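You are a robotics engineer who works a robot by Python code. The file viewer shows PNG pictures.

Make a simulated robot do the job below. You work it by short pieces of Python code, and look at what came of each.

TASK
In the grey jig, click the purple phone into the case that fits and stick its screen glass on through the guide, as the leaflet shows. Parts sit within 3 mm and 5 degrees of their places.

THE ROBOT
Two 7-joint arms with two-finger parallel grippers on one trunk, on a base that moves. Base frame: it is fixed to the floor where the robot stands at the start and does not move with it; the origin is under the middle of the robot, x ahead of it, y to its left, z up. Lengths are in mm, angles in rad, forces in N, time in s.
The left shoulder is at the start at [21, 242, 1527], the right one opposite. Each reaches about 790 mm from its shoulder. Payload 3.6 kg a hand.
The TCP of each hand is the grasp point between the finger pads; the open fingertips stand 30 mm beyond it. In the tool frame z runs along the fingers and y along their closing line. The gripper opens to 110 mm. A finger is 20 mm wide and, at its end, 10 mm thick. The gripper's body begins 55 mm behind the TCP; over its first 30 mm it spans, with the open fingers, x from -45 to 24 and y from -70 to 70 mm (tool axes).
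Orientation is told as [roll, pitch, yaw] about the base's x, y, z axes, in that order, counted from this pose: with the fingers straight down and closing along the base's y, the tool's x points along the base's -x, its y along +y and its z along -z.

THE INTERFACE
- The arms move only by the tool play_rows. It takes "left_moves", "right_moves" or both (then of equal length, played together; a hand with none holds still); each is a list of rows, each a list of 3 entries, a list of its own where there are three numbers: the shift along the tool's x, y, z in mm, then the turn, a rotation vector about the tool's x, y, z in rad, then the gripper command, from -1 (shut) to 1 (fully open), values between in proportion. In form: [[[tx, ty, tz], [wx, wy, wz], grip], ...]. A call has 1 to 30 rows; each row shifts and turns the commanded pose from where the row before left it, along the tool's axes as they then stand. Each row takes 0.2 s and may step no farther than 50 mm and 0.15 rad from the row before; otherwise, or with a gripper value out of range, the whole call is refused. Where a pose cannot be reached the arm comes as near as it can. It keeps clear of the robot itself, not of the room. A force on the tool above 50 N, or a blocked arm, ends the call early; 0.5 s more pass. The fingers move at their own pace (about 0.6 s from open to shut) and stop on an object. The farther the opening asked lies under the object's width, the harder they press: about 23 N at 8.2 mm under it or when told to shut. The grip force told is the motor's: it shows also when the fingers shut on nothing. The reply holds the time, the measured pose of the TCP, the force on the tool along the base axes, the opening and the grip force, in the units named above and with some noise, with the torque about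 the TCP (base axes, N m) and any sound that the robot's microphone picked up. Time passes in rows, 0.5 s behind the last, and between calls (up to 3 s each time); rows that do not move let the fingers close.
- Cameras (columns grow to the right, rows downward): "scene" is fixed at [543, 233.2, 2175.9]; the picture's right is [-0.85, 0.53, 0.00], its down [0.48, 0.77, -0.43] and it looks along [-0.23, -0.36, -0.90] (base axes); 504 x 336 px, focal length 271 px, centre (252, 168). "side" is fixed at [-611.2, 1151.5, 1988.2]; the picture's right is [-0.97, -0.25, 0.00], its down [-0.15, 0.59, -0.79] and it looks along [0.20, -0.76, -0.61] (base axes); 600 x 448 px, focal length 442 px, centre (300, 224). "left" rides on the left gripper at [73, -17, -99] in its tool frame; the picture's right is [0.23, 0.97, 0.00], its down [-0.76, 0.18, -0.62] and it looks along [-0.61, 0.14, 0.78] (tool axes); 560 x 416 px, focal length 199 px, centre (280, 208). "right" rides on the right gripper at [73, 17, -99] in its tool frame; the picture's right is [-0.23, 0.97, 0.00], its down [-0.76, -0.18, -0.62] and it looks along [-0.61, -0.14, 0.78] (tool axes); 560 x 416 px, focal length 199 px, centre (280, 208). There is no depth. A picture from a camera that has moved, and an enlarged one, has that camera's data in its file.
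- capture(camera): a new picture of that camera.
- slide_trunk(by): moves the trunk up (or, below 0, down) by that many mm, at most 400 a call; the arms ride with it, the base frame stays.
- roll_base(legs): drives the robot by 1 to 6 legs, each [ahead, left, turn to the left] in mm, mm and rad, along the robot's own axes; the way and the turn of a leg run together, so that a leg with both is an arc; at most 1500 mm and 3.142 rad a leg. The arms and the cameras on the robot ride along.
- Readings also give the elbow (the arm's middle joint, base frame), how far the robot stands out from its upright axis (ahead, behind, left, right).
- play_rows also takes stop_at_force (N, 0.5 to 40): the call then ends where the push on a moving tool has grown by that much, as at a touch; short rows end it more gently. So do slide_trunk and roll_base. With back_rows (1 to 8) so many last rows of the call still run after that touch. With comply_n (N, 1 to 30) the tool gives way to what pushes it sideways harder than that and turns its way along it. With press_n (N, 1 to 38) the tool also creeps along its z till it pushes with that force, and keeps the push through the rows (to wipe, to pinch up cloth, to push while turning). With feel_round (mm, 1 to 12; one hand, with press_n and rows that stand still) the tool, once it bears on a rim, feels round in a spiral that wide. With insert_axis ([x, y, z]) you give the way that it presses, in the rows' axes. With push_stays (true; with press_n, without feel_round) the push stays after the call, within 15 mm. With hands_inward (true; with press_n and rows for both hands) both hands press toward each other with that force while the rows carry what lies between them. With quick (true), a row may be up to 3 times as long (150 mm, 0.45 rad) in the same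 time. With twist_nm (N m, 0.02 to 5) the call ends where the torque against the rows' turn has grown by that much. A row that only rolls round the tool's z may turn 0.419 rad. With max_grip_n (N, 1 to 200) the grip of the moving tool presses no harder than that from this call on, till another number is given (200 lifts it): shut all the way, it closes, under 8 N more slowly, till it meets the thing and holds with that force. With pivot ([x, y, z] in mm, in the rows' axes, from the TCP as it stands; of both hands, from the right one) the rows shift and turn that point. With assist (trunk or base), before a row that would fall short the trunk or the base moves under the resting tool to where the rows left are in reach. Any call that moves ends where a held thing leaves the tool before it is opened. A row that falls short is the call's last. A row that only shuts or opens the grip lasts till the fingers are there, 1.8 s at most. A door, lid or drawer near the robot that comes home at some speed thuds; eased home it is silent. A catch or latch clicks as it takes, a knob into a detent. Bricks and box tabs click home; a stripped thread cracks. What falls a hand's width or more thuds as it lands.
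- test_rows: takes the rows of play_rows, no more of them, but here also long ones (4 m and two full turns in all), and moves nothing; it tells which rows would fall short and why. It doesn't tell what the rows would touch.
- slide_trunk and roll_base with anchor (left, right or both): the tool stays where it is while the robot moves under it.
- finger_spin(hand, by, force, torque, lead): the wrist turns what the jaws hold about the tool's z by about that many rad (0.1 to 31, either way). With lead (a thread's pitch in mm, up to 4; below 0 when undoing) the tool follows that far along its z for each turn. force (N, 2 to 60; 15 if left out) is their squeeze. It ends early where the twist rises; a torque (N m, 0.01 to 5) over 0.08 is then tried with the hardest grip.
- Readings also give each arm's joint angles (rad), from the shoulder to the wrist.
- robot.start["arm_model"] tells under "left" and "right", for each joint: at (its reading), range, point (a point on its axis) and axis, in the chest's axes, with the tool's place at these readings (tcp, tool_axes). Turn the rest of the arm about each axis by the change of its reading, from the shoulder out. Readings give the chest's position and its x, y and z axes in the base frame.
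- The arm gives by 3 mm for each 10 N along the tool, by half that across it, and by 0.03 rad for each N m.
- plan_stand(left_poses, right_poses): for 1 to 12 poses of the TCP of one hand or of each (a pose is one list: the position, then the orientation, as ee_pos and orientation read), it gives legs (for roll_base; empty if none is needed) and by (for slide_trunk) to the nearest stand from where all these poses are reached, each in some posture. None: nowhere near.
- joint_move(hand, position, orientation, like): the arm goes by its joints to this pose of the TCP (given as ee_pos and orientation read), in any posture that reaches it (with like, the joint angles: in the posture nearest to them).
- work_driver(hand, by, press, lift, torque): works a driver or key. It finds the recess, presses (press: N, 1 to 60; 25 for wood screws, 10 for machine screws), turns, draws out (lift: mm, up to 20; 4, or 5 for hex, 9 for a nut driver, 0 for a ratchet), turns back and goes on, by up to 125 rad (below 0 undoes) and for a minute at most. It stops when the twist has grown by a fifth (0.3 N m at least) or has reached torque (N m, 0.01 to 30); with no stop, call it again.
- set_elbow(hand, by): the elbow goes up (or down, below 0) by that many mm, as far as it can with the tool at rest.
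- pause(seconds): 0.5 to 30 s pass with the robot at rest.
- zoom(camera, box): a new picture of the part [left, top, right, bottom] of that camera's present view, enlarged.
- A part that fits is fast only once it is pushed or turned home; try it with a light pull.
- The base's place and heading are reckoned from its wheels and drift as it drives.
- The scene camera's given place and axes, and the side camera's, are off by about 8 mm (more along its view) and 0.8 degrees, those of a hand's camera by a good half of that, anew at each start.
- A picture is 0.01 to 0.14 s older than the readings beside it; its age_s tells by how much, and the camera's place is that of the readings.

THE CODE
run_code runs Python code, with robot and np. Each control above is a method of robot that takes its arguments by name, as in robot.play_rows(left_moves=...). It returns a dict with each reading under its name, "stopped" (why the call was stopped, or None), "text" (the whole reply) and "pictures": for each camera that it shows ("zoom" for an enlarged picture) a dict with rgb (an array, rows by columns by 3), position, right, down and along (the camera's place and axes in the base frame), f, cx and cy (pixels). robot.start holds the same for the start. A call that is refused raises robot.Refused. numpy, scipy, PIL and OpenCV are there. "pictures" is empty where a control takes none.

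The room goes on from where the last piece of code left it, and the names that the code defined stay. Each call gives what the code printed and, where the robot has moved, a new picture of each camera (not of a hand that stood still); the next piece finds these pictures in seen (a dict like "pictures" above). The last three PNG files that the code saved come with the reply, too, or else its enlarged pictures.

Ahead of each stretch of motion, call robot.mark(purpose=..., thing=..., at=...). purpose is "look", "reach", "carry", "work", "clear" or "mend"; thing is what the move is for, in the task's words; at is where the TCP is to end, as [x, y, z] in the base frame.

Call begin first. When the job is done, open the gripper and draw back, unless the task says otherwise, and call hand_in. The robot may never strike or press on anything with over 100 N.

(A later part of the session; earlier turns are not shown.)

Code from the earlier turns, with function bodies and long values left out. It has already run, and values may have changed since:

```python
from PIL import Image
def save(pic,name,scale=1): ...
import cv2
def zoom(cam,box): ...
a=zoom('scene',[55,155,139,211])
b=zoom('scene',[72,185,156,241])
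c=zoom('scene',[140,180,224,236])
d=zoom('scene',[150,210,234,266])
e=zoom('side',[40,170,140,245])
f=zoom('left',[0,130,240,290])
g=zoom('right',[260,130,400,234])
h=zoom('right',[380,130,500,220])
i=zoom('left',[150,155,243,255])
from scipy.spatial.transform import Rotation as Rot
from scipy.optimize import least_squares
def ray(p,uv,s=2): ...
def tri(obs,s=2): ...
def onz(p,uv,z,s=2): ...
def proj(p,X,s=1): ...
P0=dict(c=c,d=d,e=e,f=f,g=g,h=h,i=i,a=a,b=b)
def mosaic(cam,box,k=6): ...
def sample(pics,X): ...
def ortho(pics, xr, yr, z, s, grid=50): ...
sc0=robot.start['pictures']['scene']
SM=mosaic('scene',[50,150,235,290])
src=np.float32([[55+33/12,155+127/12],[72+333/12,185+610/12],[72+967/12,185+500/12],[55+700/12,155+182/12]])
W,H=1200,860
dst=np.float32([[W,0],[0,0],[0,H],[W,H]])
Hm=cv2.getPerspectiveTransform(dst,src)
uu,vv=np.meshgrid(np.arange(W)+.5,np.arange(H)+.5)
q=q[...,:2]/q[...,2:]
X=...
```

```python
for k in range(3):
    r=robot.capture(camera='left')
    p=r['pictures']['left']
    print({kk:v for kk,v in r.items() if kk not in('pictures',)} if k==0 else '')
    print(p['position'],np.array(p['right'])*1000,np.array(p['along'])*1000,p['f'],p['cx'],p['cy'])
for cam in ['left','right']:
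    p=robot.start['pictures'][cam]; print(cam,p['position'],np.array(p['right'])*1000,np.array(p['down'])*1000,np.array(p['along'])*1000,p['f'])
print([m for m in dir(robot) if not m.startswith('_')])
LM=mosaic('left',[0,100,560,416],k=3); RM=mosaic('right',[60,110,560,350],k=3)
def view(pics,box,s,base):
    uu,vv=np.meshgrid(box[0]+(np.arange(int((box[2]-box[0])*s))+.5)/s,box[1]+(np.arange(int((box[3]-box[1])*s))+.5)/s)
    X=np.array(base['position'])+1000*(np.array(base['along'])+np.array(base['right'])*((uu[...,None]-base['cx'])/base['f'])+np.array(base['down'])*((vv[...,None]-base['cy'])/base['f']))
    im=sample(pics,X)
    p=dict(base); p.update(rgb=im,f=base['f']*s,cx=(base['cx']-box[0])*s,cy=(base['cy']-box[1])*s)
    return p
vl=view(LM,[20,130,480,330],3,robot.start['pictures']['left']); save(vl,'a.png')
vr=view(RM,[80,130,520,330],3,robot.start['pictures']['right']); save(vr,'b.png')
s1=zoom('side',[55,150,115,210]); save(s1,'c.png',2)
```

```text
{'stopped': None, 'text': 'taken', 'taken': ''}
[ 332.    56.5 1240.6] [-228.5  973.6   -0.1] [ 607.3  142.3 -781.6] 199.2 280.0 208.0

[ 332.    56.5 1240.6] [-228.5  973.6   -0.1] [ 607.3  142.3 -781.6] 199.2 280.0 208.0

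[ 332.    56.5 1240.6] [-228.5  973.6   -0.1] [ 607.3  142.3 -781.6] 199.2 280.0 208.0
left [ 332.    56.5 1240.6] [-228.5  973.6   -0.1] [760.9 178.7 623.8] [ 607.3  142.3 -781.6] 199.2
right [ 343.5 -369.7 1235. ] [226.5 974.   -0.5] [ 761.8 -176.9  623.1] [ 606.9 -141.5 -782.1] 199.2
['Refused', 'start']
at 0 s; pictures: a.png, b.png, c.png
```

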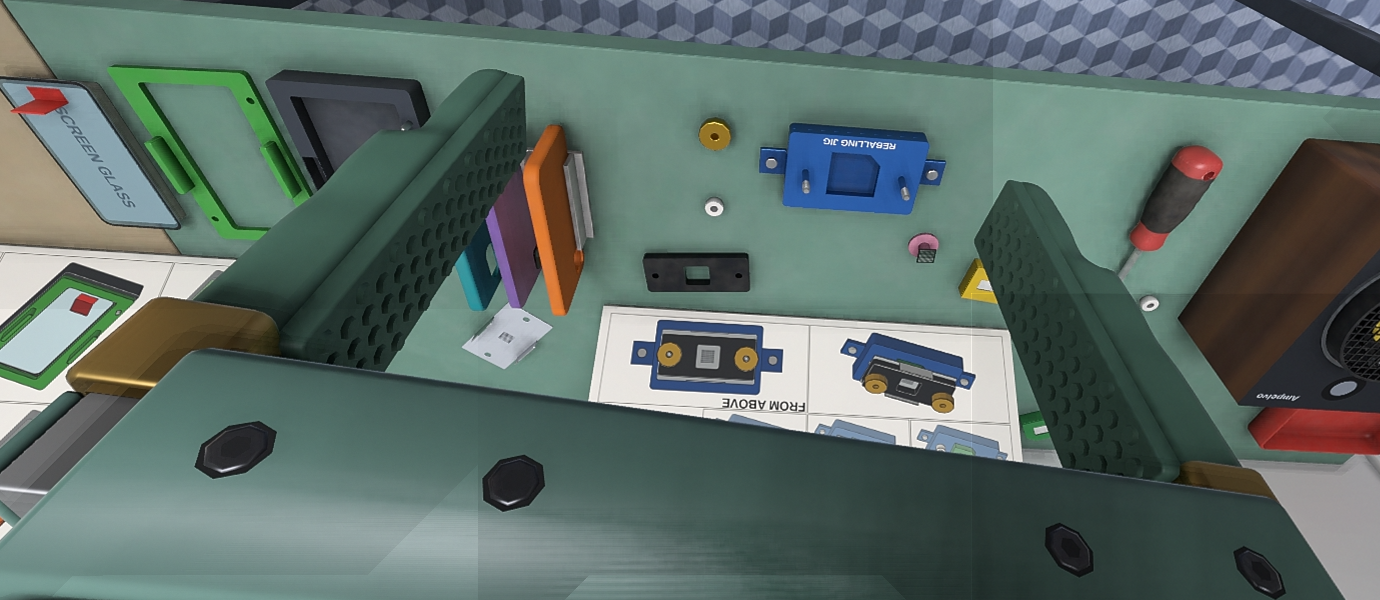

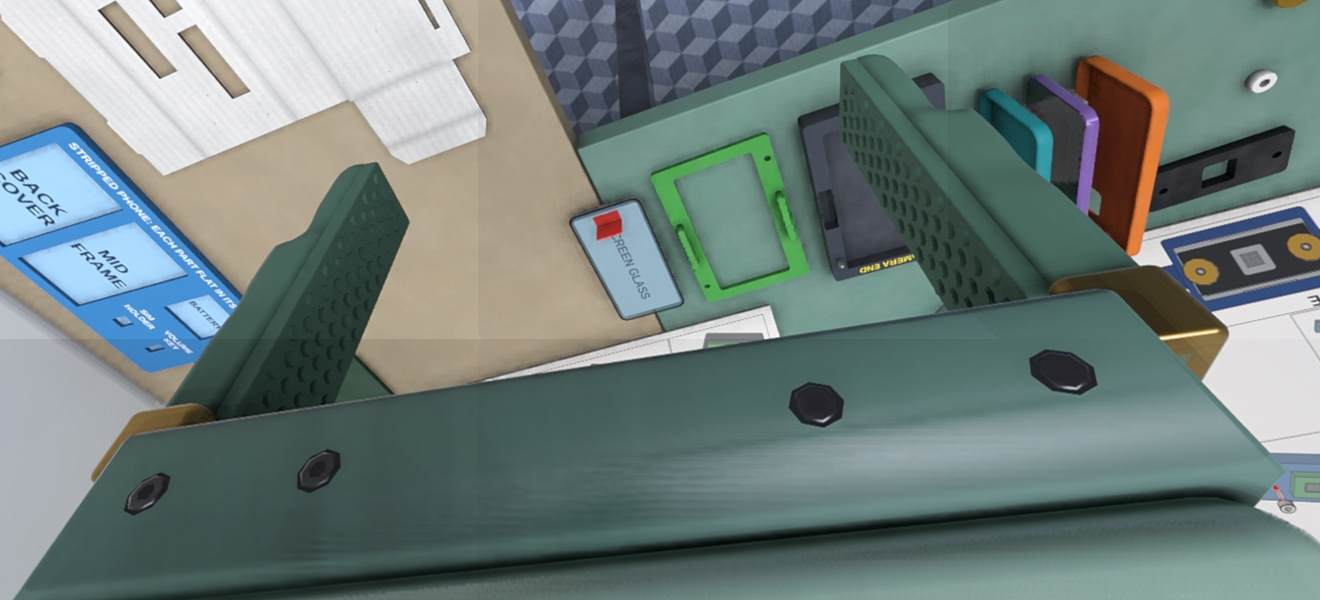

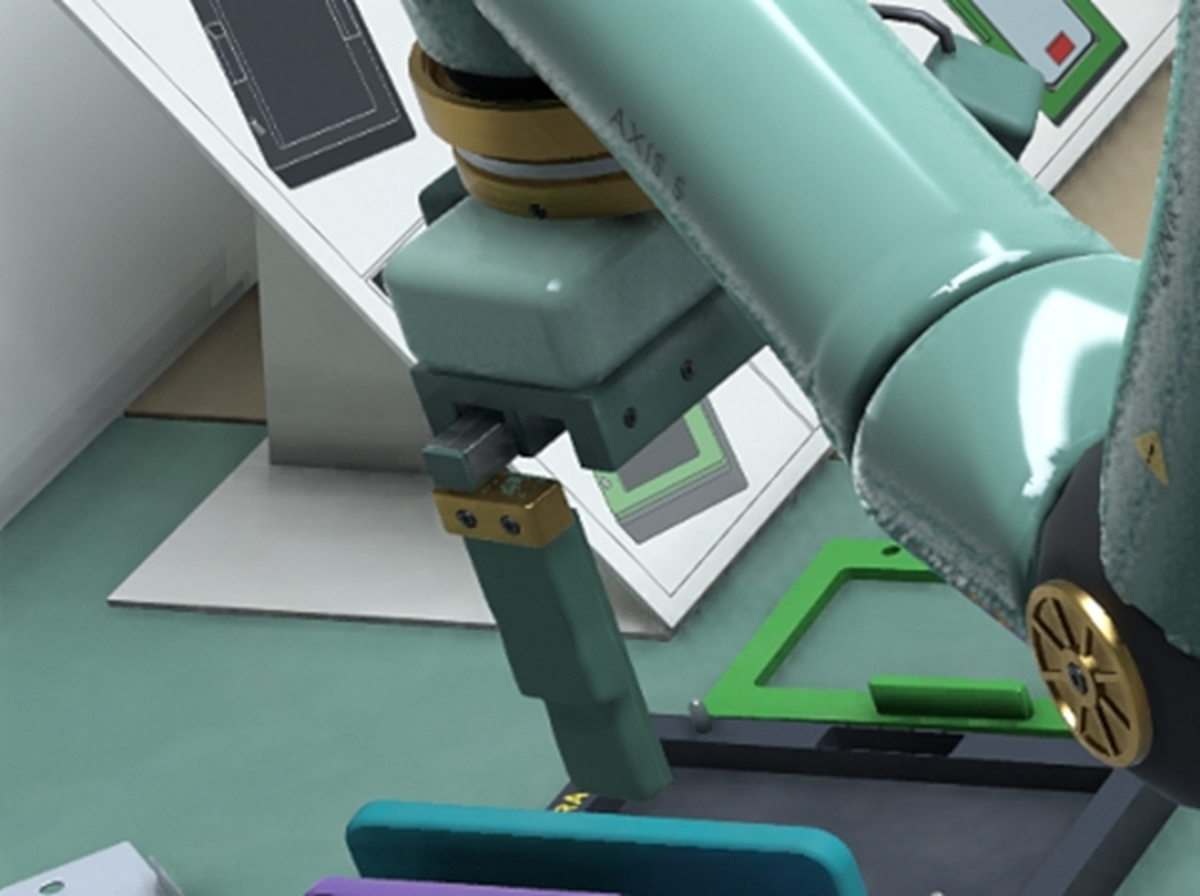

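```python
def camR(p): return np.stack([p['right'],p['down'],p['along']],1).astype(float)
def adj(p,dx):
    q=dict(p); R=Rot.from_rotvec(dx[3:]).as_matrix()@camR(p)
    q.update(position=np.array(p['position'])+dx[:3],right=R[:,0],down=R[:,1],along=R[:,2]); return q
PV=dict(a=(a,'scene',2),b=(b,'scene',2),c=(c,'scene',2),d=(d,'scene',2),e=(e,'side',2),s1=(s1,'side',2),f=(f,'left',2),i=(i,'left',2),g=(g,'right',2),h=(h,'right',2),vl=(vl,'left',1),vr=(vr,'right',1))
OB={'holeF':dict(c=(187,397),g=(446,763),f=(427,383),s1=(891,550)),
'holeN':dict(c=(531,364),g=(605,422),f=(483,199)),
'pinF':dict(d=(209,238),s1=(697,703),g=(803,710)),
'pinN':dict(d=(568,215),e=(811,479),i=(210,145)),
'tabcorner':dict(c=(470,50),g=(102,398),f=(100,42)),
'pockNR':dict(d=(491,52),f=(545,192),g=(752,362),e=(952,376)),
'pockNL':dict(d=(592,184),i=(185,80)),
'pockFR':dict(d=(192,277),g=(822,715)),
'leaf':dict(b=(967,500),vr=(772,306)),
'washer':dict(i=(1072,371),vr=(1262,80)),
'gold':dict(d=(927,660),i=(1073,170)),
'mp1':dict(i=(551,678),e=(177,564)),
'mp2':dict(i=(443,774),e=(101,471)),
'bp':dict(h=(817,589),i=(908,556),e=(174,798)),
'tabTR':dict(c=(303,100),g=(152,641),f=(110,217)),
'tabTL':dict(c=(335,143),g=(219,622),f=(161,220)),
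'tabBaseNL':dict(c=(364,140),g=(206,561),f=(186,181)),
'tabBaseNR':dict(c=(335,100),g=(141,581),f=(135,178)),
'gwinNR':dict(c=(448,222),g=(356,480),f=(308,170)),
'gwinNL':dict(c=(538,334),g=(563,407),f=(455,176)),
'gwinFR':dict(c=(181,430),g=(483,773),f=(458,400),s1=(845,568)),
'gwinFL':dict(c=(270,547),g=(665,717),s1=(754,686)),
'recR_N':dict(d=(371,108),g=(742,514),e=(832,348)),
'recR_F':dict(d=(284,173),g=(763,616),e=(728,343)),
}
cams=['scene','side','left','right']; names=list(OB)
def res(x):
    dx={cn:x[6*k:6*k+6] for k,cn in enumerate(cams)}; r=[]
    for cn in cams:
        sp,sr=(6,0.009) if cn in('scene','side') else (2.8,0.005)
        r+=list(dx[cn][:3]/sp)+list(dx[cn][3:]/sr)
    for k,n in enumerate(names):
        X=x[24+3*k:27+3*k]
        for pn,uv in OB[n].items():
            p,cn,s=PV[pn]; r+=list((proj(adj(p,dx[cn]),X,s)-uv)/2.0)
    return np.array(r)
x0=np.zeros(24+3*len(names))
for k,n in enumerate(names):
    x0[24+3*k:27+3*k]=tri([(PV[pn][0],np.array(uv)/PV[pn][2]) for pn,uv in OB[n].items()],1)[0]
sol=least_squares(res,x0,loss='soft_l1'); x=sol.x
DX0={cn:x[6*k:6*k+6] for k,cn in enumerate(cams)}
for cn in cams: print(cn,DX0[cn][:3],np.degrees(DX0[cn][3:]))
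PT0={n:x[24+3*k:27+3*k] for k,n in enumerate(names)}
for n in names: print(n,PT0[n],[np.round(proj(adj(PV[pn][0],DX0[PV[pn][1]]),PT0[n],PV[pn][2])-uv,0).tolist() for pn,uv in OB[n].items()])
v=PT0['pockFR']-PT0['pockNR']; print(np.linalg.norm(v),np.degrees(np.arctan2(v[1],v[0])),np.linalg.norm(PT0['pockNL']-PT0['pockNR']))
```

```text
scene [-0.5   0.83  9.67] [0.04 0.04 0.04]
side [ 0.21 -3.49 -0.71] [ 0.1   0.03 -0.07]
left [ 0.03  0.04 -1.78] [-0.01  0.18  0.09]
right [0.04 0.44 0.56] [-0.06 -0.1  -0.27]
holeF [ 760.92 -361.26  811.58] [[0.0, -0.0], [0.0, 0.0], [0.0, -0.0], [-0.0, 0.0]]
holeN [ 627.91 -295.65  810.8 ] [[1.0, 0.0], [-0.0, 1.0], [-0.0, -0.0]]
pinF [ 741.81 -241.38  834.  ] [[-1.0, -1.0], [0.0, 0.0], [1.0, -0.0]]
pinN [ 610.55 -171.09  833.3 ] [[0.0, -1.0], [1.0, 1.0], [0.0, 2.0]]
tabcorner [ 587.18 -446.35  804.69] [[1.0, 1.0], [-1.0, 1.0], [0.0, -0.0]]
pockNR [ 607.96 -254.64  823.89] [[-2.0, -1.0], [0.0, -0.0], [1.0, -1.0], [-0.0, 0.0]]
pockNL [ 596.71 -179.76  824.42] [[0.0, 0.0], [-0.0, -0.0]]
pockFR [ 755.35 -232.42  824.73] [[1.0, 0.0], [-1.0, 1.0]]
leaf [ 801.79 -302.28  813.73] [[0.0, 0.0], [-1.0, 1.0]]
washer [646.5   71.5  812.42] [[0.0, -1.0], [0.0, 4.0]]
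gold [570.71  59.64 820.8 ] [[1.0, 1.0], [-1.0, 0.0]]
mp1 [836.11 -95.22 806.94] [[0.0, -0.0], [-0.0, -0.0]]
mp2 [ 903.79 -138.56  806.45] [[-0.0, 1.0], [0.0, 0.0]]
bp [735.5   29.77 815.26] [[-0.0, 0.0], [2.0, -0.0], [0.0, -1.0]]
tabTR [ 659.31 -447.46  838.11] [[0.0, 0.0], [-0.0, 1.0], [0.0, -1.0]]
tabTL [ 655.51 -424.1   838.75] [[-2.0, -5.0], [1.0, -1.0], [0.0, -0.0]]
tabBaseNL [ 645.68 -426.13  818.6 ] [[-0.0, -1.0], [0.0, -0.0], [0.0, 1.0]]
tabBaseNR [ 648.82 -448.92  818.96] [[1.0, 2.0], [-1.0, 1.0], [-0.0, -0.0]]
gwinNR [ 630.89 -374.01  811.14] [[0.0, 0.0], [-0.0, -0.0], [-0.0, 0.0]]
gwinNL [ 619.98 -307.46  808.87] [[-1.0, 0.0], [0.0, -2.0], [-1.0, 1.0]]
gwinFR [ 769.39 -348.53  811.35] [[-0.0, 1.0], [0.0, 0.0], [-1.0, -2.0], [-0.0, -0.0]]
gwinFL [ 757.29 -282.15  810.81] [[-0.0, -0.0], [0.0, 1.0], [0.0, 0.0]]
recR_N [ 661.8  -258.37  825.18] [[-1.0, 0.0], [0.0, -0.0], [1.0, 0.0]]
recR_F [ 704.63 -252.27  824.83] [[0.0, 0.0], [-1.0, -2.0], [-2.0, -1.0]]
149.0549938578944 8.573053975397771 75.71613671713672
at 0 s; pictures: none, as the robot has not moved
```

```python
def frame(o,yaw):
    T=np.eye(4);T[:3,:3]=Rot.from_euler('z',yaw).as_matrix();T[:3,3]=o;return T
def ap(T,X): return np.asarray(X,float)@T[:3,:3].T+T[:3,3]
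inv=np.linalg.inv
W0=frame([676.0,-206.1,0],np.radians(8.55))
for n in names: print(n,ap(inv(W0),PT0[n]))
def plane(pics,T,o,ax,ay,ar,br,s,grid=10,lines=False):
    """picture x along ax (range ar), picture up along ay (range br); all in frame T"""
    A=ar[0]+(np.arange(int(abs(ar[1]-ar[0])*s))+.5)/s*np.sign(ar[1]-ar[0]); B=br[1]-(np.arange(int(abs(br[1]-br[0])*s))+.5)/s*np.sign(br[1]-br[0])
    X=np.array(o,float)+A[None,:,None]*np.array(ax,float)+B[:,None,None]*np.array(ay,float)
    im=sample(pics,ap(T,X)).copy()
    if grid:
        for t in np.arange(np.ceil(min(ar)/grid)*grid,max(ar),grid):
            cc=int(abs(t-ar[0])*s); cv2.line(im,(cc,0),(cc,8),(255,255,0),1); cv2.putText(im,'%g'%t,(cc-12,22),0,0.38,(255,255,0),1)
        for t in np.arange(np.ceil(min(br)/grid)*grid,max(br),grid):
            r=int(abs(br[1]-t)*s); cv2.line(im,(0,r),(8,r),(255,255,0),1); cv2.putText(im,'%g'%t,(10,r+4),0,0.38,(255,255,0),1)
    return im
def top(pics,T,ur,vr,z,s,grid=10):
    return plane(pics,T,[0,0,z],[0,1,0],[1,0,0],(vr[1],vr[0]),ur,s,grid)
SMa=[adj(p,DX0['scene']) for p in SM]
ea=adj(e,DX0['side']); ia=adj(i,DX0['left']); ha=adj(h,DX0['right'])
ims=[top(SMa,W0,(-90,90),(60,180),881,4),top([ia],W0,(-90,90),(60,180),881,4),top([ha],W0,(-90,90),(60,180),881,4),top([ea],W0,(-90,90),(60,180),881,4)]
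Image.fromarray(np.hstack(ims)).save('a.png')
ims=[plane(pp,W0,[0,156,0],[1,0,0],[0,0,1],(100,-100),(795,895),4) for pp in (SMa,[ea],[ia])]
Image.fromarray(np.vstack(ims)).save('b.png')
```

```text
holeF [  60.91 -166.06  811.58]
holeN [-60.87 -81.41 810.8 ]
pinF [ 59.84 -44.67 834.  ]
pinN [-59.52  44.35 833.3 ]
tabcorner [-123.56 -224.38  804.69]
pockNR [-74.5  -37.88 823.89]
pockNL [-74.49  37.83 824.42]
pockFR [ 74.55 -37.82 824.73]
leaf [ 110.09 -113.81  813.73]
washer [ 12.1  278.9  812.42]
gold [-64.61 278.44 820.8 ]
mp1 [174.82  85.85 806.94]
mp2 [235.3   32.92 806.45]
bp [ 93.9  224.4  815.26]
tabTR [ -52.39 -236.2   838.11]
tabTL [ -52.68 -212.53  838.75]
tabBaseNL [ -62.7  -213.08  818.6 ]
tabBaseNR [ -62.98 -236.08  818.96]
gwinNR [ -69.57 -159.34  811.14]
gwinNL [-70.47 -91.91 808.87]
gwinFR [  71.18 -154.73  811.35]
gwinFL [ 69.08 -87.29 810.81]
recR_N [-21.81 -49.57 825.18]
recR_F [ 21.45 -49.92 824.83]
at 0 s; pictures: a.png, b.png
```

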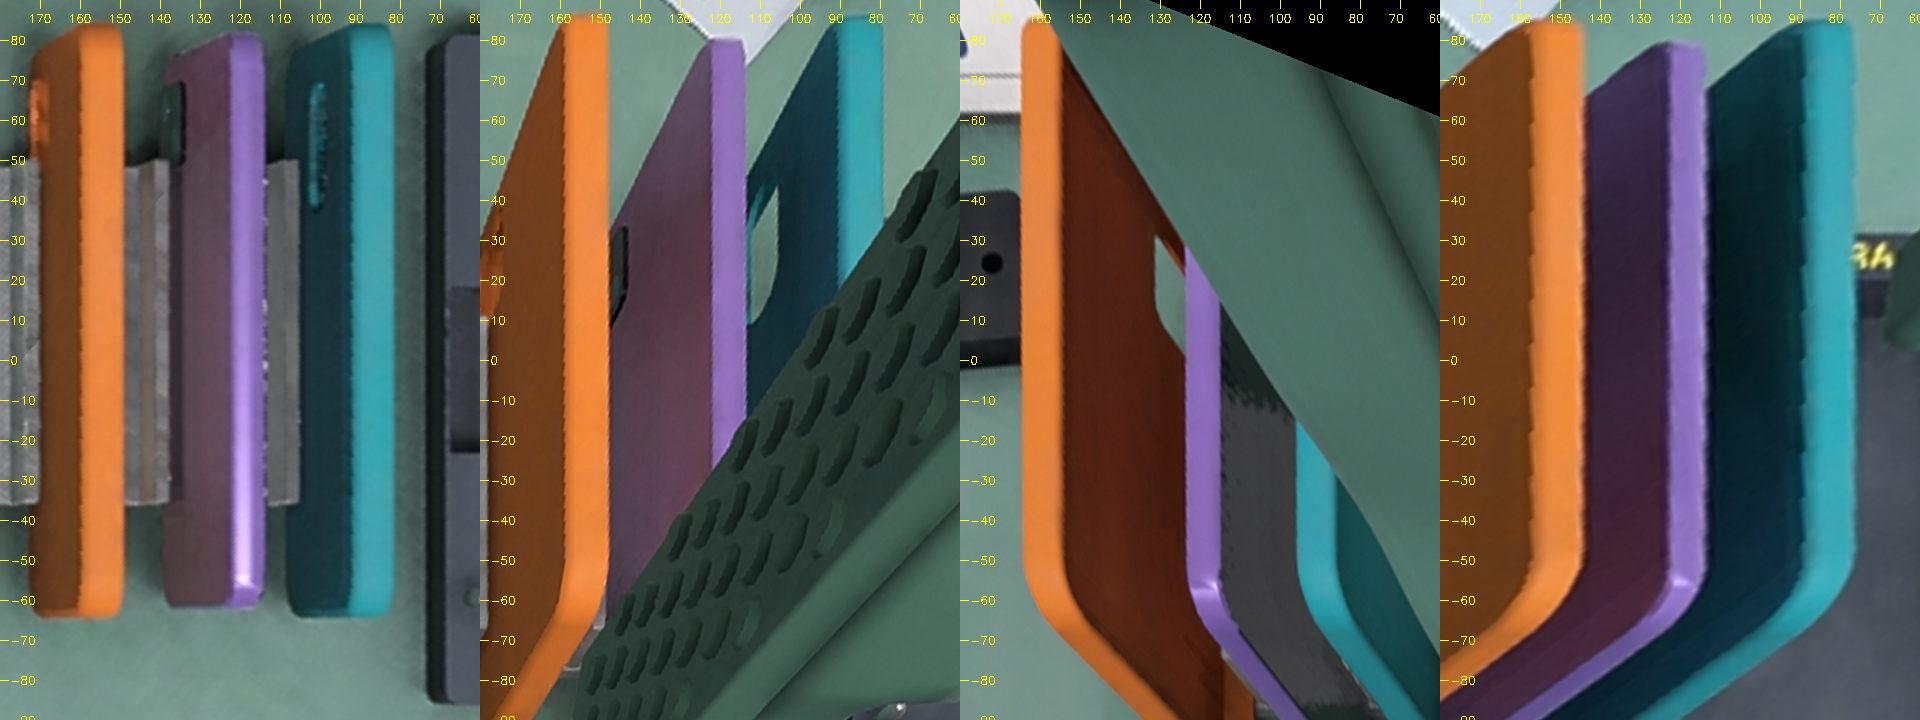

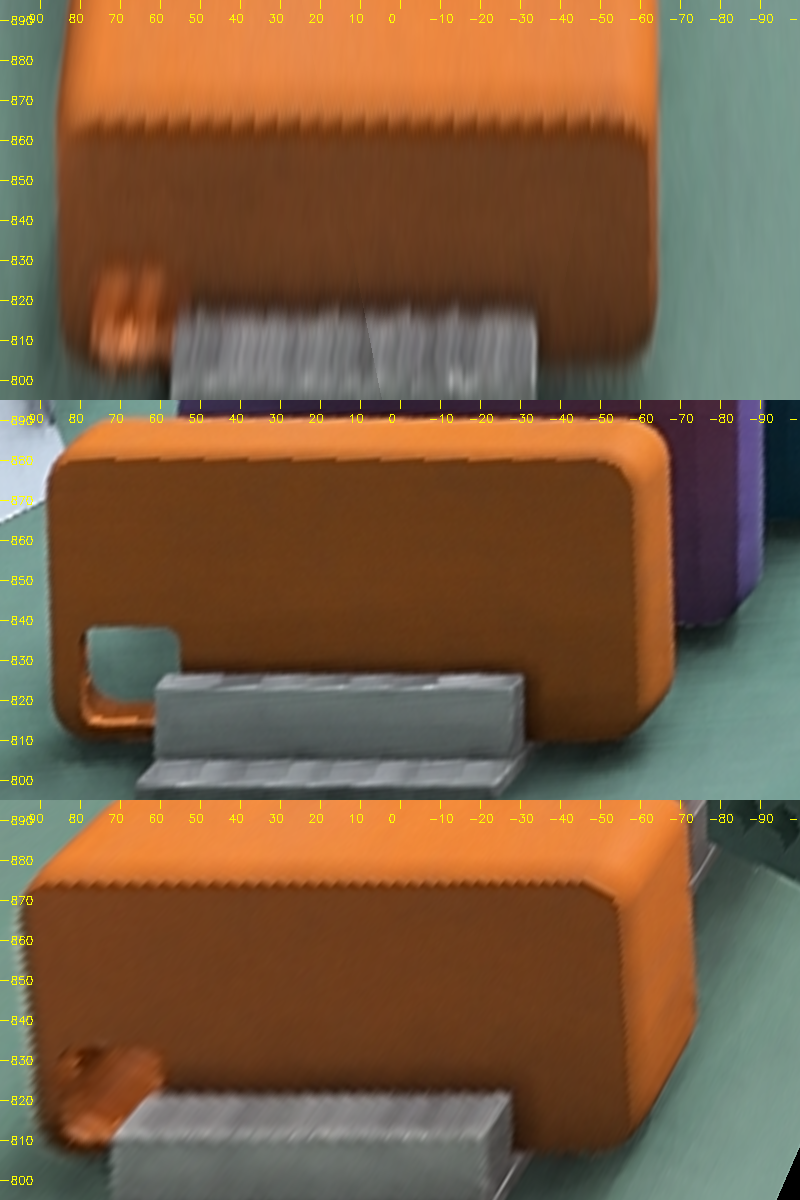

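```python
R0=np.diag([-1.,1.,-1.])
def ori2R(o): return Rot.from_euler('xyz',o).as_matrix()@R0
def R2ori(R): return Rot.from_matrix(R@R0.T).as_euler('xyz')
def mk(p,R):
    T=np.eye(4);T[:3,:3]=R;T[:3,3]=p;return T
def wp(W,p,roll=0,pitch=0,yaw=0): return W@mk(p,ori2R([roll,pitch,yaw]))
def pose6(T): return list(map(float,T[:3,3]))+list(map(float,R2ori(T[:3,:3])))
AM=robot.start['arm_model']
def fk(hand,q,pts=False):
    m=AM[hand];T=np.eye(4);P=[]
    for k in range(7):
        P.append(ap(T,m['point'][k]))
        R=Rot.from_rotvec(np.array(m['axis'][k])*(q[k]-m['at'][k])).as_matrix();p=np.array(m['point'][k])
        T=T@mk(p-R@p,R)
    E=T@mk(m['tcp'],np.array(m['tool_axes']).T)
    return (E,np.array(P)) if pts else E
def ik(hand,Tc,q0):
    rg=np.array(AM[hand]['range'])
    def r(q):
        E=fk(hand,q);return np.r_[E[:3,3]-Tc[:3,3],200*Rot.from_matrix(E[:3,:3]@Tc[:3,:3].T).as_rotvec(),1.0*(q-q0),1.0*((q-rg.mean(1))/(rg[:,1]-rg[:,0])*2)**3]
    s=least_squares(r,np.clip(q0,rg[:,0]+.01,rg[:,1]-.01),bounds=(rg[:,0],rg[:,1]));return s.x,np.linalg.norm(s.fun[:6])
h45=np.radians(45)
LP=[wp(W0,[45,156,960]),wp(W0,[45,156,891]),wp(W0,[45,118,887]),wp(W0,[35,110,1000],roll=-h45),wp(W0,[35,170,1060],roll=-h45)]
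RP=[wp(W0,[0,20,1030],roll=h45),wp(W0,[0,62,990],roll=h45),wp(W0,[0,0,848]),wp(W0,[0,-123,845]),wp(W0,[-52,-224,855],yaw=np.pi/2),wp(W0,[-52,0,860],yaw=np.pi/2),wp(W0,[50,0,852],yaw=np.pi/2)]
print(LP[3][:3,2],RP[1][:3,2])
print(robot.plan_stand(left_poses=[pose6(T) for T in LP],right_poses=[pose6(T) for T in RP])['text'])
for bu,bv,dz in [(-420,120,-200),(-420,120,-150),(-400,120,-180),(-400,120,-250)]:
    C=W0@mk([bu,bv,1527+dz],np.eye(3)); print('stand',bu,bv,dz)
    for hand,PP in (('left',LP),('right',RP)):
        q=np.array(AM[hand]['at'])
        for T in PP:
            q,er=ik(hand,inv(C)@T,q); el=ap(inv(W0)@C,fk(hand,q,True)[1][3]); print(' ',hand,q,round(er,1),el.round())
```

```text
[ 0.11 -0.7  -0.71] [-0.11  0.7  -0.71]
legs: [[225.0, -75.0, 0.0]]
by: -400.0
stand -420 120 -200
  left [ 0.68 -0.08 -0.63  1.24  1.2  -2.33  1.51] 0.0 [-188.  321. 1101.]
  left [ 0.7  -0.03 -0.81  1.05  1.1  -1.93  1.33] 0.0 [-184.  332. 1102.]
  left [ 0.78 -0.11 -0.94  0.9   1.13 -1.82  1.34] 0.0 [-171.  306. 1121.]
  left [ 0.6   0.17 -0.63  1.44  1.6  -1.63  1.12] 0.0 [-206.  397. 1084.]
  left [ 0.68  0.37 -0.63  1.61  1.82 -1.72  1.25] 0.0 [-196.  458. 1110.]
  right [ 0.72  0.69 -0.92  1.74  1.92 -1.34  1.07] 0.0 [-219. -303. 1148.]
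  right [ 0.68  0.56 -0.96  1.64  1.79 -1.28  1.05] 0.0 [-213. -268. 1123.]
  right [ 0.77  0.37 -1.28  1.33  1.34 -1.63  1.41] 0.0 [-185. -208. 1117.]
  right [ 0.72  0.64 -1.21  1.41  1.39 -1.53  1.18] 0.0 [-218. -286. 1133.]
  right [ 0.65  0.96 -1.23  1.6   1.43 -1.37 -0.52] 0.0 [-271. -362. 1174.]
  right [ 0.75  0.48 -1.36  1.59  1.35 -1.67  0.03] 0.0 [-199. -240. 1119.]
  right [ 0.86  0.26 -1.28  1.06  1.39 -1.56 -0.33] 0.0 [-161. -176. 1133.]
stand -420 120 -150
  left [ 0.66 -0.08 -0.67  1.11  1.04 -2.07  1.34] 0.0 [-194.  320. 1146.]
  left [ 0.7  -0.08 -0.84  0.82  0.97 -1.69  1.16] 0.0 [-185.  315. 1154.]
  left [ 0.79 -0.19 -0.95  0.61  1.   -1.55  1.15] 0.0 [-174.  279. 1178.]
  left [ 0.57  0.16 -0.67  1.31  1.56 -1.5   0.95] 0.0 [-213.  393. 1128.]
  left [ 0.62  0.36 -0.66  1.52  1.76 -1.61  1.1 ] 0.0 [-209.  454. 1147.]
  right [ 0.64  0.64 -0.91  1.63  1.87 -1.29  0.94] 0.0 [-229. -291. 1177.]
  right [ 0.61  0.51 -0.94  1.52  1.75 -1.23  0.9 ] 0.0 [-225. -253. 1154.]
  right [ 0.7   0.28 -1.25  1.13  1.23 -1.48  1.26] 0.0 [-196. -183. 1148.]
  right [ 0.65  0.55 -1.18  1.21  1.29 -1.4   1.04] 0.0 [-221. -261. 1161.]
  right [ 0.6   0.87 -1.25  1.43  1.35 -1.25 -0.62] 0.0 [-267. -342. 1200.]
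  right [ 0.67  0.41 -1.34  1.42  1.23 -1.54 -0.1 ] 0.0 [-211. -221. 1148.]
  right [ 0.81  0.16 -1.26  0.81  1.29 -1.4  -0.51] 0.0 [-168. -143. 1169.]
stand -400 120 -180
  left [ 0.6  -0.06 -0.65  1.31  1.16 -2.3   1.51] 0.0 [-185.  325. 1105.]
  left [ 0.63 -0.01 -0.82  1.1   1.06 -1.91  1.33] 0.0 [-180.  337. 1108.]
  left [ 0.71 -0.09 -0.95  0.95  1.08 -1.8   1.36] 0.0 [-165.  311. 1125.]
  left [ 0.53  0.18 -0.64  1.49  1.56 -1.59  1.1 ] 0.0 [-204.  401. 1091.]
  left [ 0.6   0.38 -0.63  1.67  1.78 -1.68  1.24] 0.0 [-194.  463. 1116.]
  right [ 0.65  0.72 -0.93  1.78  1.87 -1.29  1.05] 0.0 [-214. -309. 1159.]
  right [ 0.62  0.58 -0.97  1.68  1.74 -1.23  1.03] 0.0 [-208. -273. 1134.]
  right [ 0.7   0.38 -1.27  1.35  1.28 -1.6   1.41] 0.0 [-180. -210. 1124.]
  right [ 0.65  0.65 -1.2   1.43  1.32 -1.48  1.18] 0.0 [-211. -289. 1143.]
  right [ 0.6   0.97 -1.26  1.61  1.36 -1.3  -0.52] 0.0 [-260. -364. 1189.]
  right [ 0.69  0.48 -1.36  1.6   1.28 -1.64  0.04] 0.0 [-192. -241. 1127.]
  right [ 0.81  0.28 -1.28  1.1   1.34 -1.53 -0.31] 0.0 [-153. -182. 1140.]
stand -400 120 -250
  left [ 0.76  0.03 -0.78  1.44  1.6  -2.56  1.87] 0.0 [-150.  352. 1065.]
  left [ 0.75  0.08 -0.93  1.31  1.37 -2.14  1.61] 0.0 [-155.  364. 1059.]
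  left [ 0.82  0.01 -1.05  1.19  1.37 -2.03  1.61] 0.0 [-142.  339. 1076.]
  left [ 0.64  0.23 -0.67  1.63  1.67 -1.7   1.32] 0.0 [-179.  416. 1043.]
  left [ 0.74  0.43 -0.66  1.76  1.9  -1.75  1.43] 0.0 [-167.  476. 1078.]
  right [ 0.8   0.77 -0.93  1.9   1.96 -1.36  1.23] 0.0 [-197. -322. 1122.]
  right [ 0.75  0.64 -0.98  1.83  1.81 -1.3   1.22] 0.0 [-189. -290. 1095.]
  right [ 0.85  0.47 -1.34  1.57  1.47 -1.75  1.6 ] 0.0 [-158. -237. 1089.]
  right [ 0.79  0.76 -1.26  1.65  1.49 -1.62  1.34] 0.0 [-201. -317. 1111.]
  right [ 0.71  1.09 -1.25  1.82  1.5  -1.45 -0.41] 0.0 [-265. -386. 1156.]
  right [ 0.85  0.56 -1.42  1.81  1.47 -1.78  0.22] 0.0 [-168. -262. 1095.]
  right [ 0.92  0.39 -1.33  1.35  1.51 -1.7  -0.12] 0.0 [-137. -213. 1102.]
at 0 s; pictures: scene, side
```

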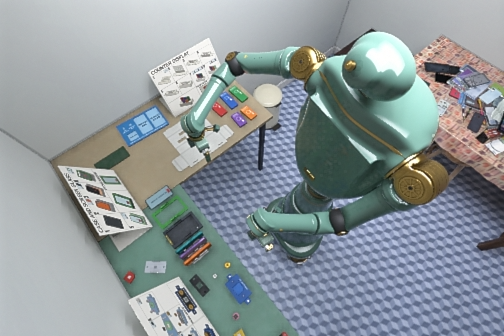

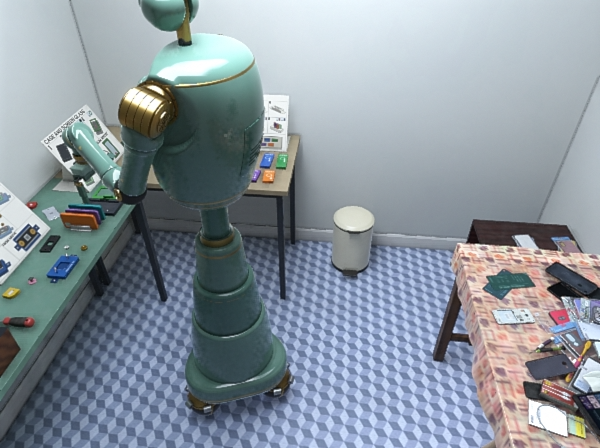

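```python
rp=robot.start['pictures']['right']
print('leg foot',ap(inv(W0),onz(rp,(287,112),0,1)))
tgt=ap(W0,[-420,135,0])[:2]; th=np.radians(8.55)
V=np.array([[np.sin(th),-(1-np.cos(th))],[1-np.cos(th),np.sin(th)]])/th
al=np.linalg.solve(V,tgt); print(tgt,al)
LOG=[]
def show(r):
    LOG.append(r); print(r['text'])
robot.mark(purpose='reach',thing='orange case',at=list(map(float,ap(W0,[-14,209,1141]))))
r=robot.roll_base(legs=[[float(al[0]),float(al[1]),float(th)]]); show(r); print(r['pictures'].keys())
```

```text
leg foot [ -77.35 -179.22    0.  ]
[ 240.6  -135.04] [ 230.07 -152.74]
time: 3.2
left_ee_pos: [627.4, -4.5, 1142.7]
left_orientation: [-0.001, 0.001, 0.142]
left_contact_force: [0.3, 1.0, -0.5]
left_wrist_torque: [-0.02, 0.0, 0.02]
left_opening: 109.8
left_finger_force: 0.1
left_joint angles: [0.379, -0.093, -0.449, 1.59, 1.138, -2.583, 1.536]
left_elbow: [366.4, 87.9, 1248.8]
right_ee_pos: [702.7, -457.2, 1138.2]
right_orientation: [-0.002, 0.0, 0.141]
right_contact_force: [0.0, 0.8, 0.0]
right_wrist_torque: [-0.02, -0.02, -0.01]
right_opening: 110.1
right_finger_force: 0.0
right_joint angles: [0.75, 1.016, -1.061, 1.566, 1.648, -1.62, 0.967]
right_elbow: [464.3, -600.5, 1400.9]
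trunk travel left (down, up): [-640.0, 123.0]
robot x, y, heading: [236.9, -134.6, 0.141]
stands out: [476.0, 307.0, 301.0, 565.0]
chest position: [236.8, -133.6, 1527.1]
chest axes: [[0.99, 0.1407, -0.0036], [-0.1407, 0.9901, -0.0004], [0.0035, 0.0009, 1.0]]
dict_keys([])
at 3 s; pictures: scene, right, left, side
```

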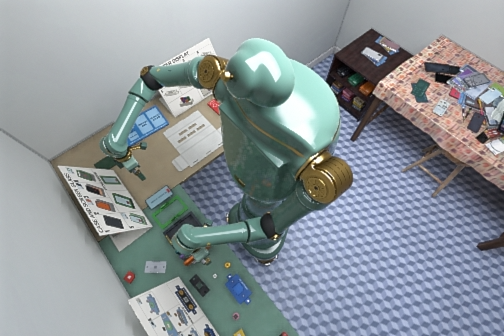

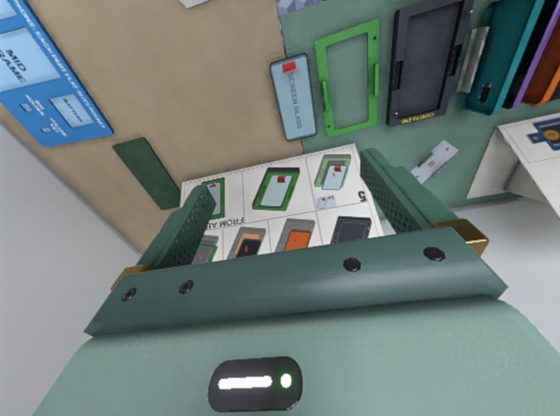

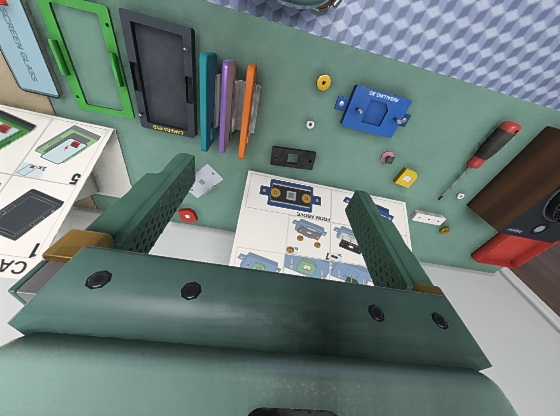

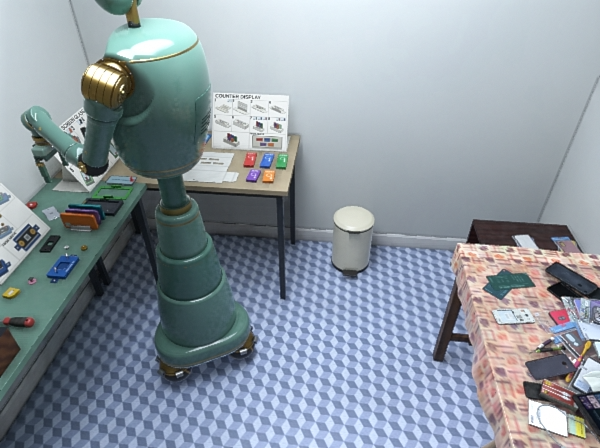

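```python
import time,pickle
SN={}
def snap(name,cam,box,k=6):
    base=robot.capture(camera=cam)['pictures'][cam]
    H,W=base['rgb'].shape[:2]
    box=[max(0,box[0]),max(0,box[1]),min(W,box[2]),min(H,box[3])]
    pics=mosaic(cam,box,k)
    SN[name]=dict(cam=cam,base=base,pics=pics,box=box,k=k)
    return SN[name]
def vw(name,box,s):
    S=SN[name]; return view([S['base']]+S['pics'],box,s,S['base'])
t=time.time()
snap('L1','left',[0,0,340,200],5); snap('R1','right',[255,0,560,160],5)
print(time.time()-t)
save(vw('L1',[0,0,290,180],5),'a.png'); save(vw('R1',[260,0,560,150],5),'b.png')
for n in('L1','R1'): print({k:v for k,v in SN[n]['base'].items() if k!='rgb'}, SN[n]['pics'][-1]['position'])
```

```text
16.607141256332397
{'position': array([ 558.2,  -32.6, 1242.1]), 'right': array([-0.36,  0.93,  0.  ]), 'down': array([0.73, 0.28, 0.62]), 'along': array([ 0.58,  0.23, -0.78]), 'f': 199.2, 'cx': 280.0, 'cy': 208.0, 'age_s': 0.048} [ 558.2  -32.6 1242.1]
{'position': array([ 628.2, -450.6, 1236.8]), 'right': array([0.09, 1.  , 0.  ]), 'down': array([ 0.78, -0.07,  0.62]), 'along': array([ 0.62, -0.05, -0.78]), 'f': 199.2, 'cx': 280.0, 'cy': 208.0, 'age_s': 0.026} [ 628.2 -450.6 1236.8]
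at 3 s; pictures: a.png, b.png
```

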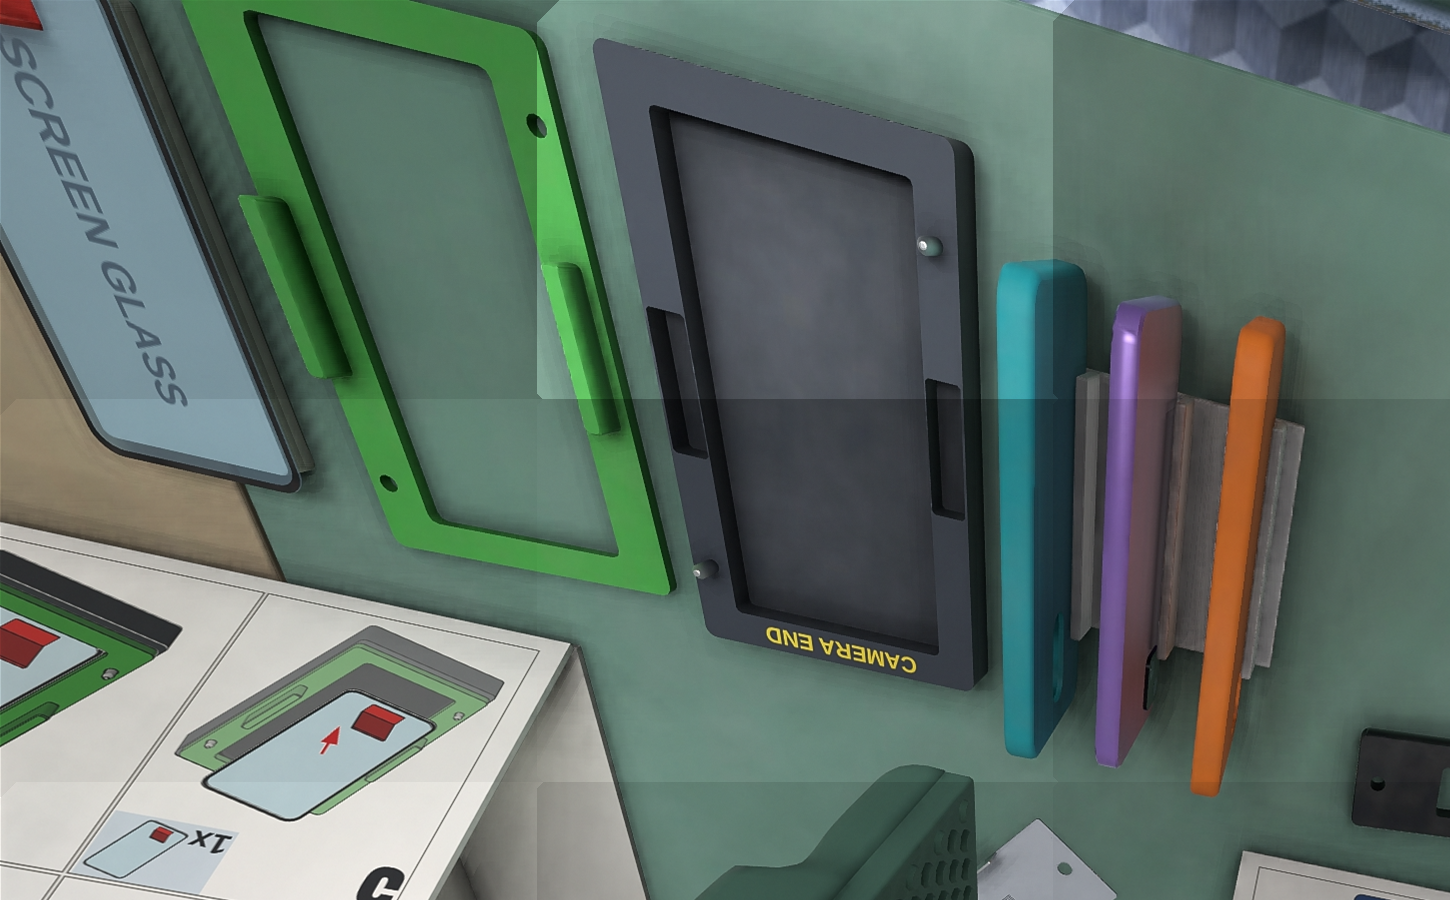

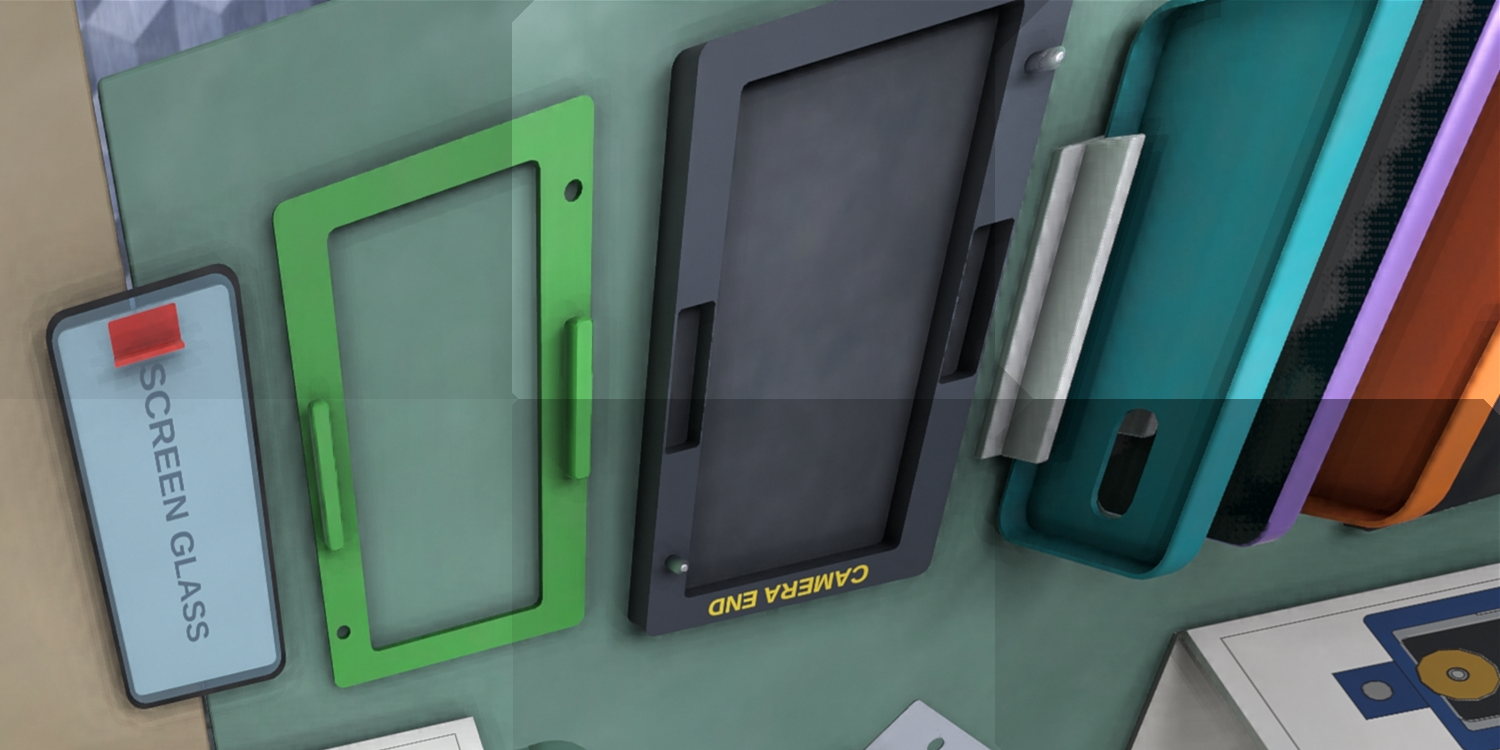

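```python
robot.mark(purpose='reach',thing='orange case',at=[627.4,-4.5,972.0])
r=robot.slide_trunk(by=-170); show(r)
snap('L2','left',[0,0,340,220],4); snap('R2','right',[230,0,560,200],4)
save(vw('L2',[0,0,340,220],4),'a.png'); save(vw('R2',[230,0,560,200],4),'b.png')
for n in('L2','R2'): print({k:v for k,v in SN[n]['base'].items() if k!='rgb'})
```

```text
time: 5.8
left_ee_pos: [625.8, -5.2, 974.4]
left_orientation: [-0.001, 0.001, 0.142]
left_contact_force: [-0.2, 0.6, 0.9]
left_wrist_torque: [0.02, -0.01, 0.01]
left_opening: 109.8
left_finger_force: 0.0
left_joint angles: [0.368, -0.108, -0.436, 1.648, 1.147, -2.641, 1.564]
left_elbow: [364.3, 81.1, 1074.5]
right_ee_pos: [703.4, -459.2, 968.1]
right_orientation: [-0.002, 0.0, 0.141]
right_contact_force: [0.3, 0.8, 0.0]
right_wrist_torque: [0.0, -0.01, -0.02]
right_opening: 110.1
right_finger_force: 0.0
right_joint angles: [0.74, 1.045, -1.026, 1.623, 1.641, -1.625, 0.991]
right_elbow: [465.1, -607.1, 1233.4]
trunk travel left (down, up): [-470.0, 293.0]
robot x, y, heading: [236.8, -134.6, 0.141]
stands out: [476.0, 307.0, 300.0, 572.0]
chest position: [250.4, -132.9, 1357.0]
chest axes: [[0.9893, 0.1405, -0.0382], [-0.1406, 0.9901, 0.0001], [0.0378, 0.0053, 0.9993]]
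{'position': array([ 556.8,  -32. , 1072.9]), 'right': array([-0.36,  0.93,  0.  ]), 'down': array([0.73, 0.28, 0.62]), 'along': array([ 0.58,  0.23, -0.78]), 'f': 199.2, 'cx': 280.0, 'cy': 208.0, 'age_s': 0.04}
{'position': array([ 628.1, -450.9, 1066.6]), 'right': array([0.09, 1.  , 0.  ]), 'down': array([ 0.78, -0.07,  0.62]), 'along': array([ 0.62, -0.05, -0.78]), 'f': 199.2, 'cx': 280.0, 'cy': 208.0, 'age_s': 0.051}
at 6 s; pictures: scene, right, left, side, a.png, b.png
```

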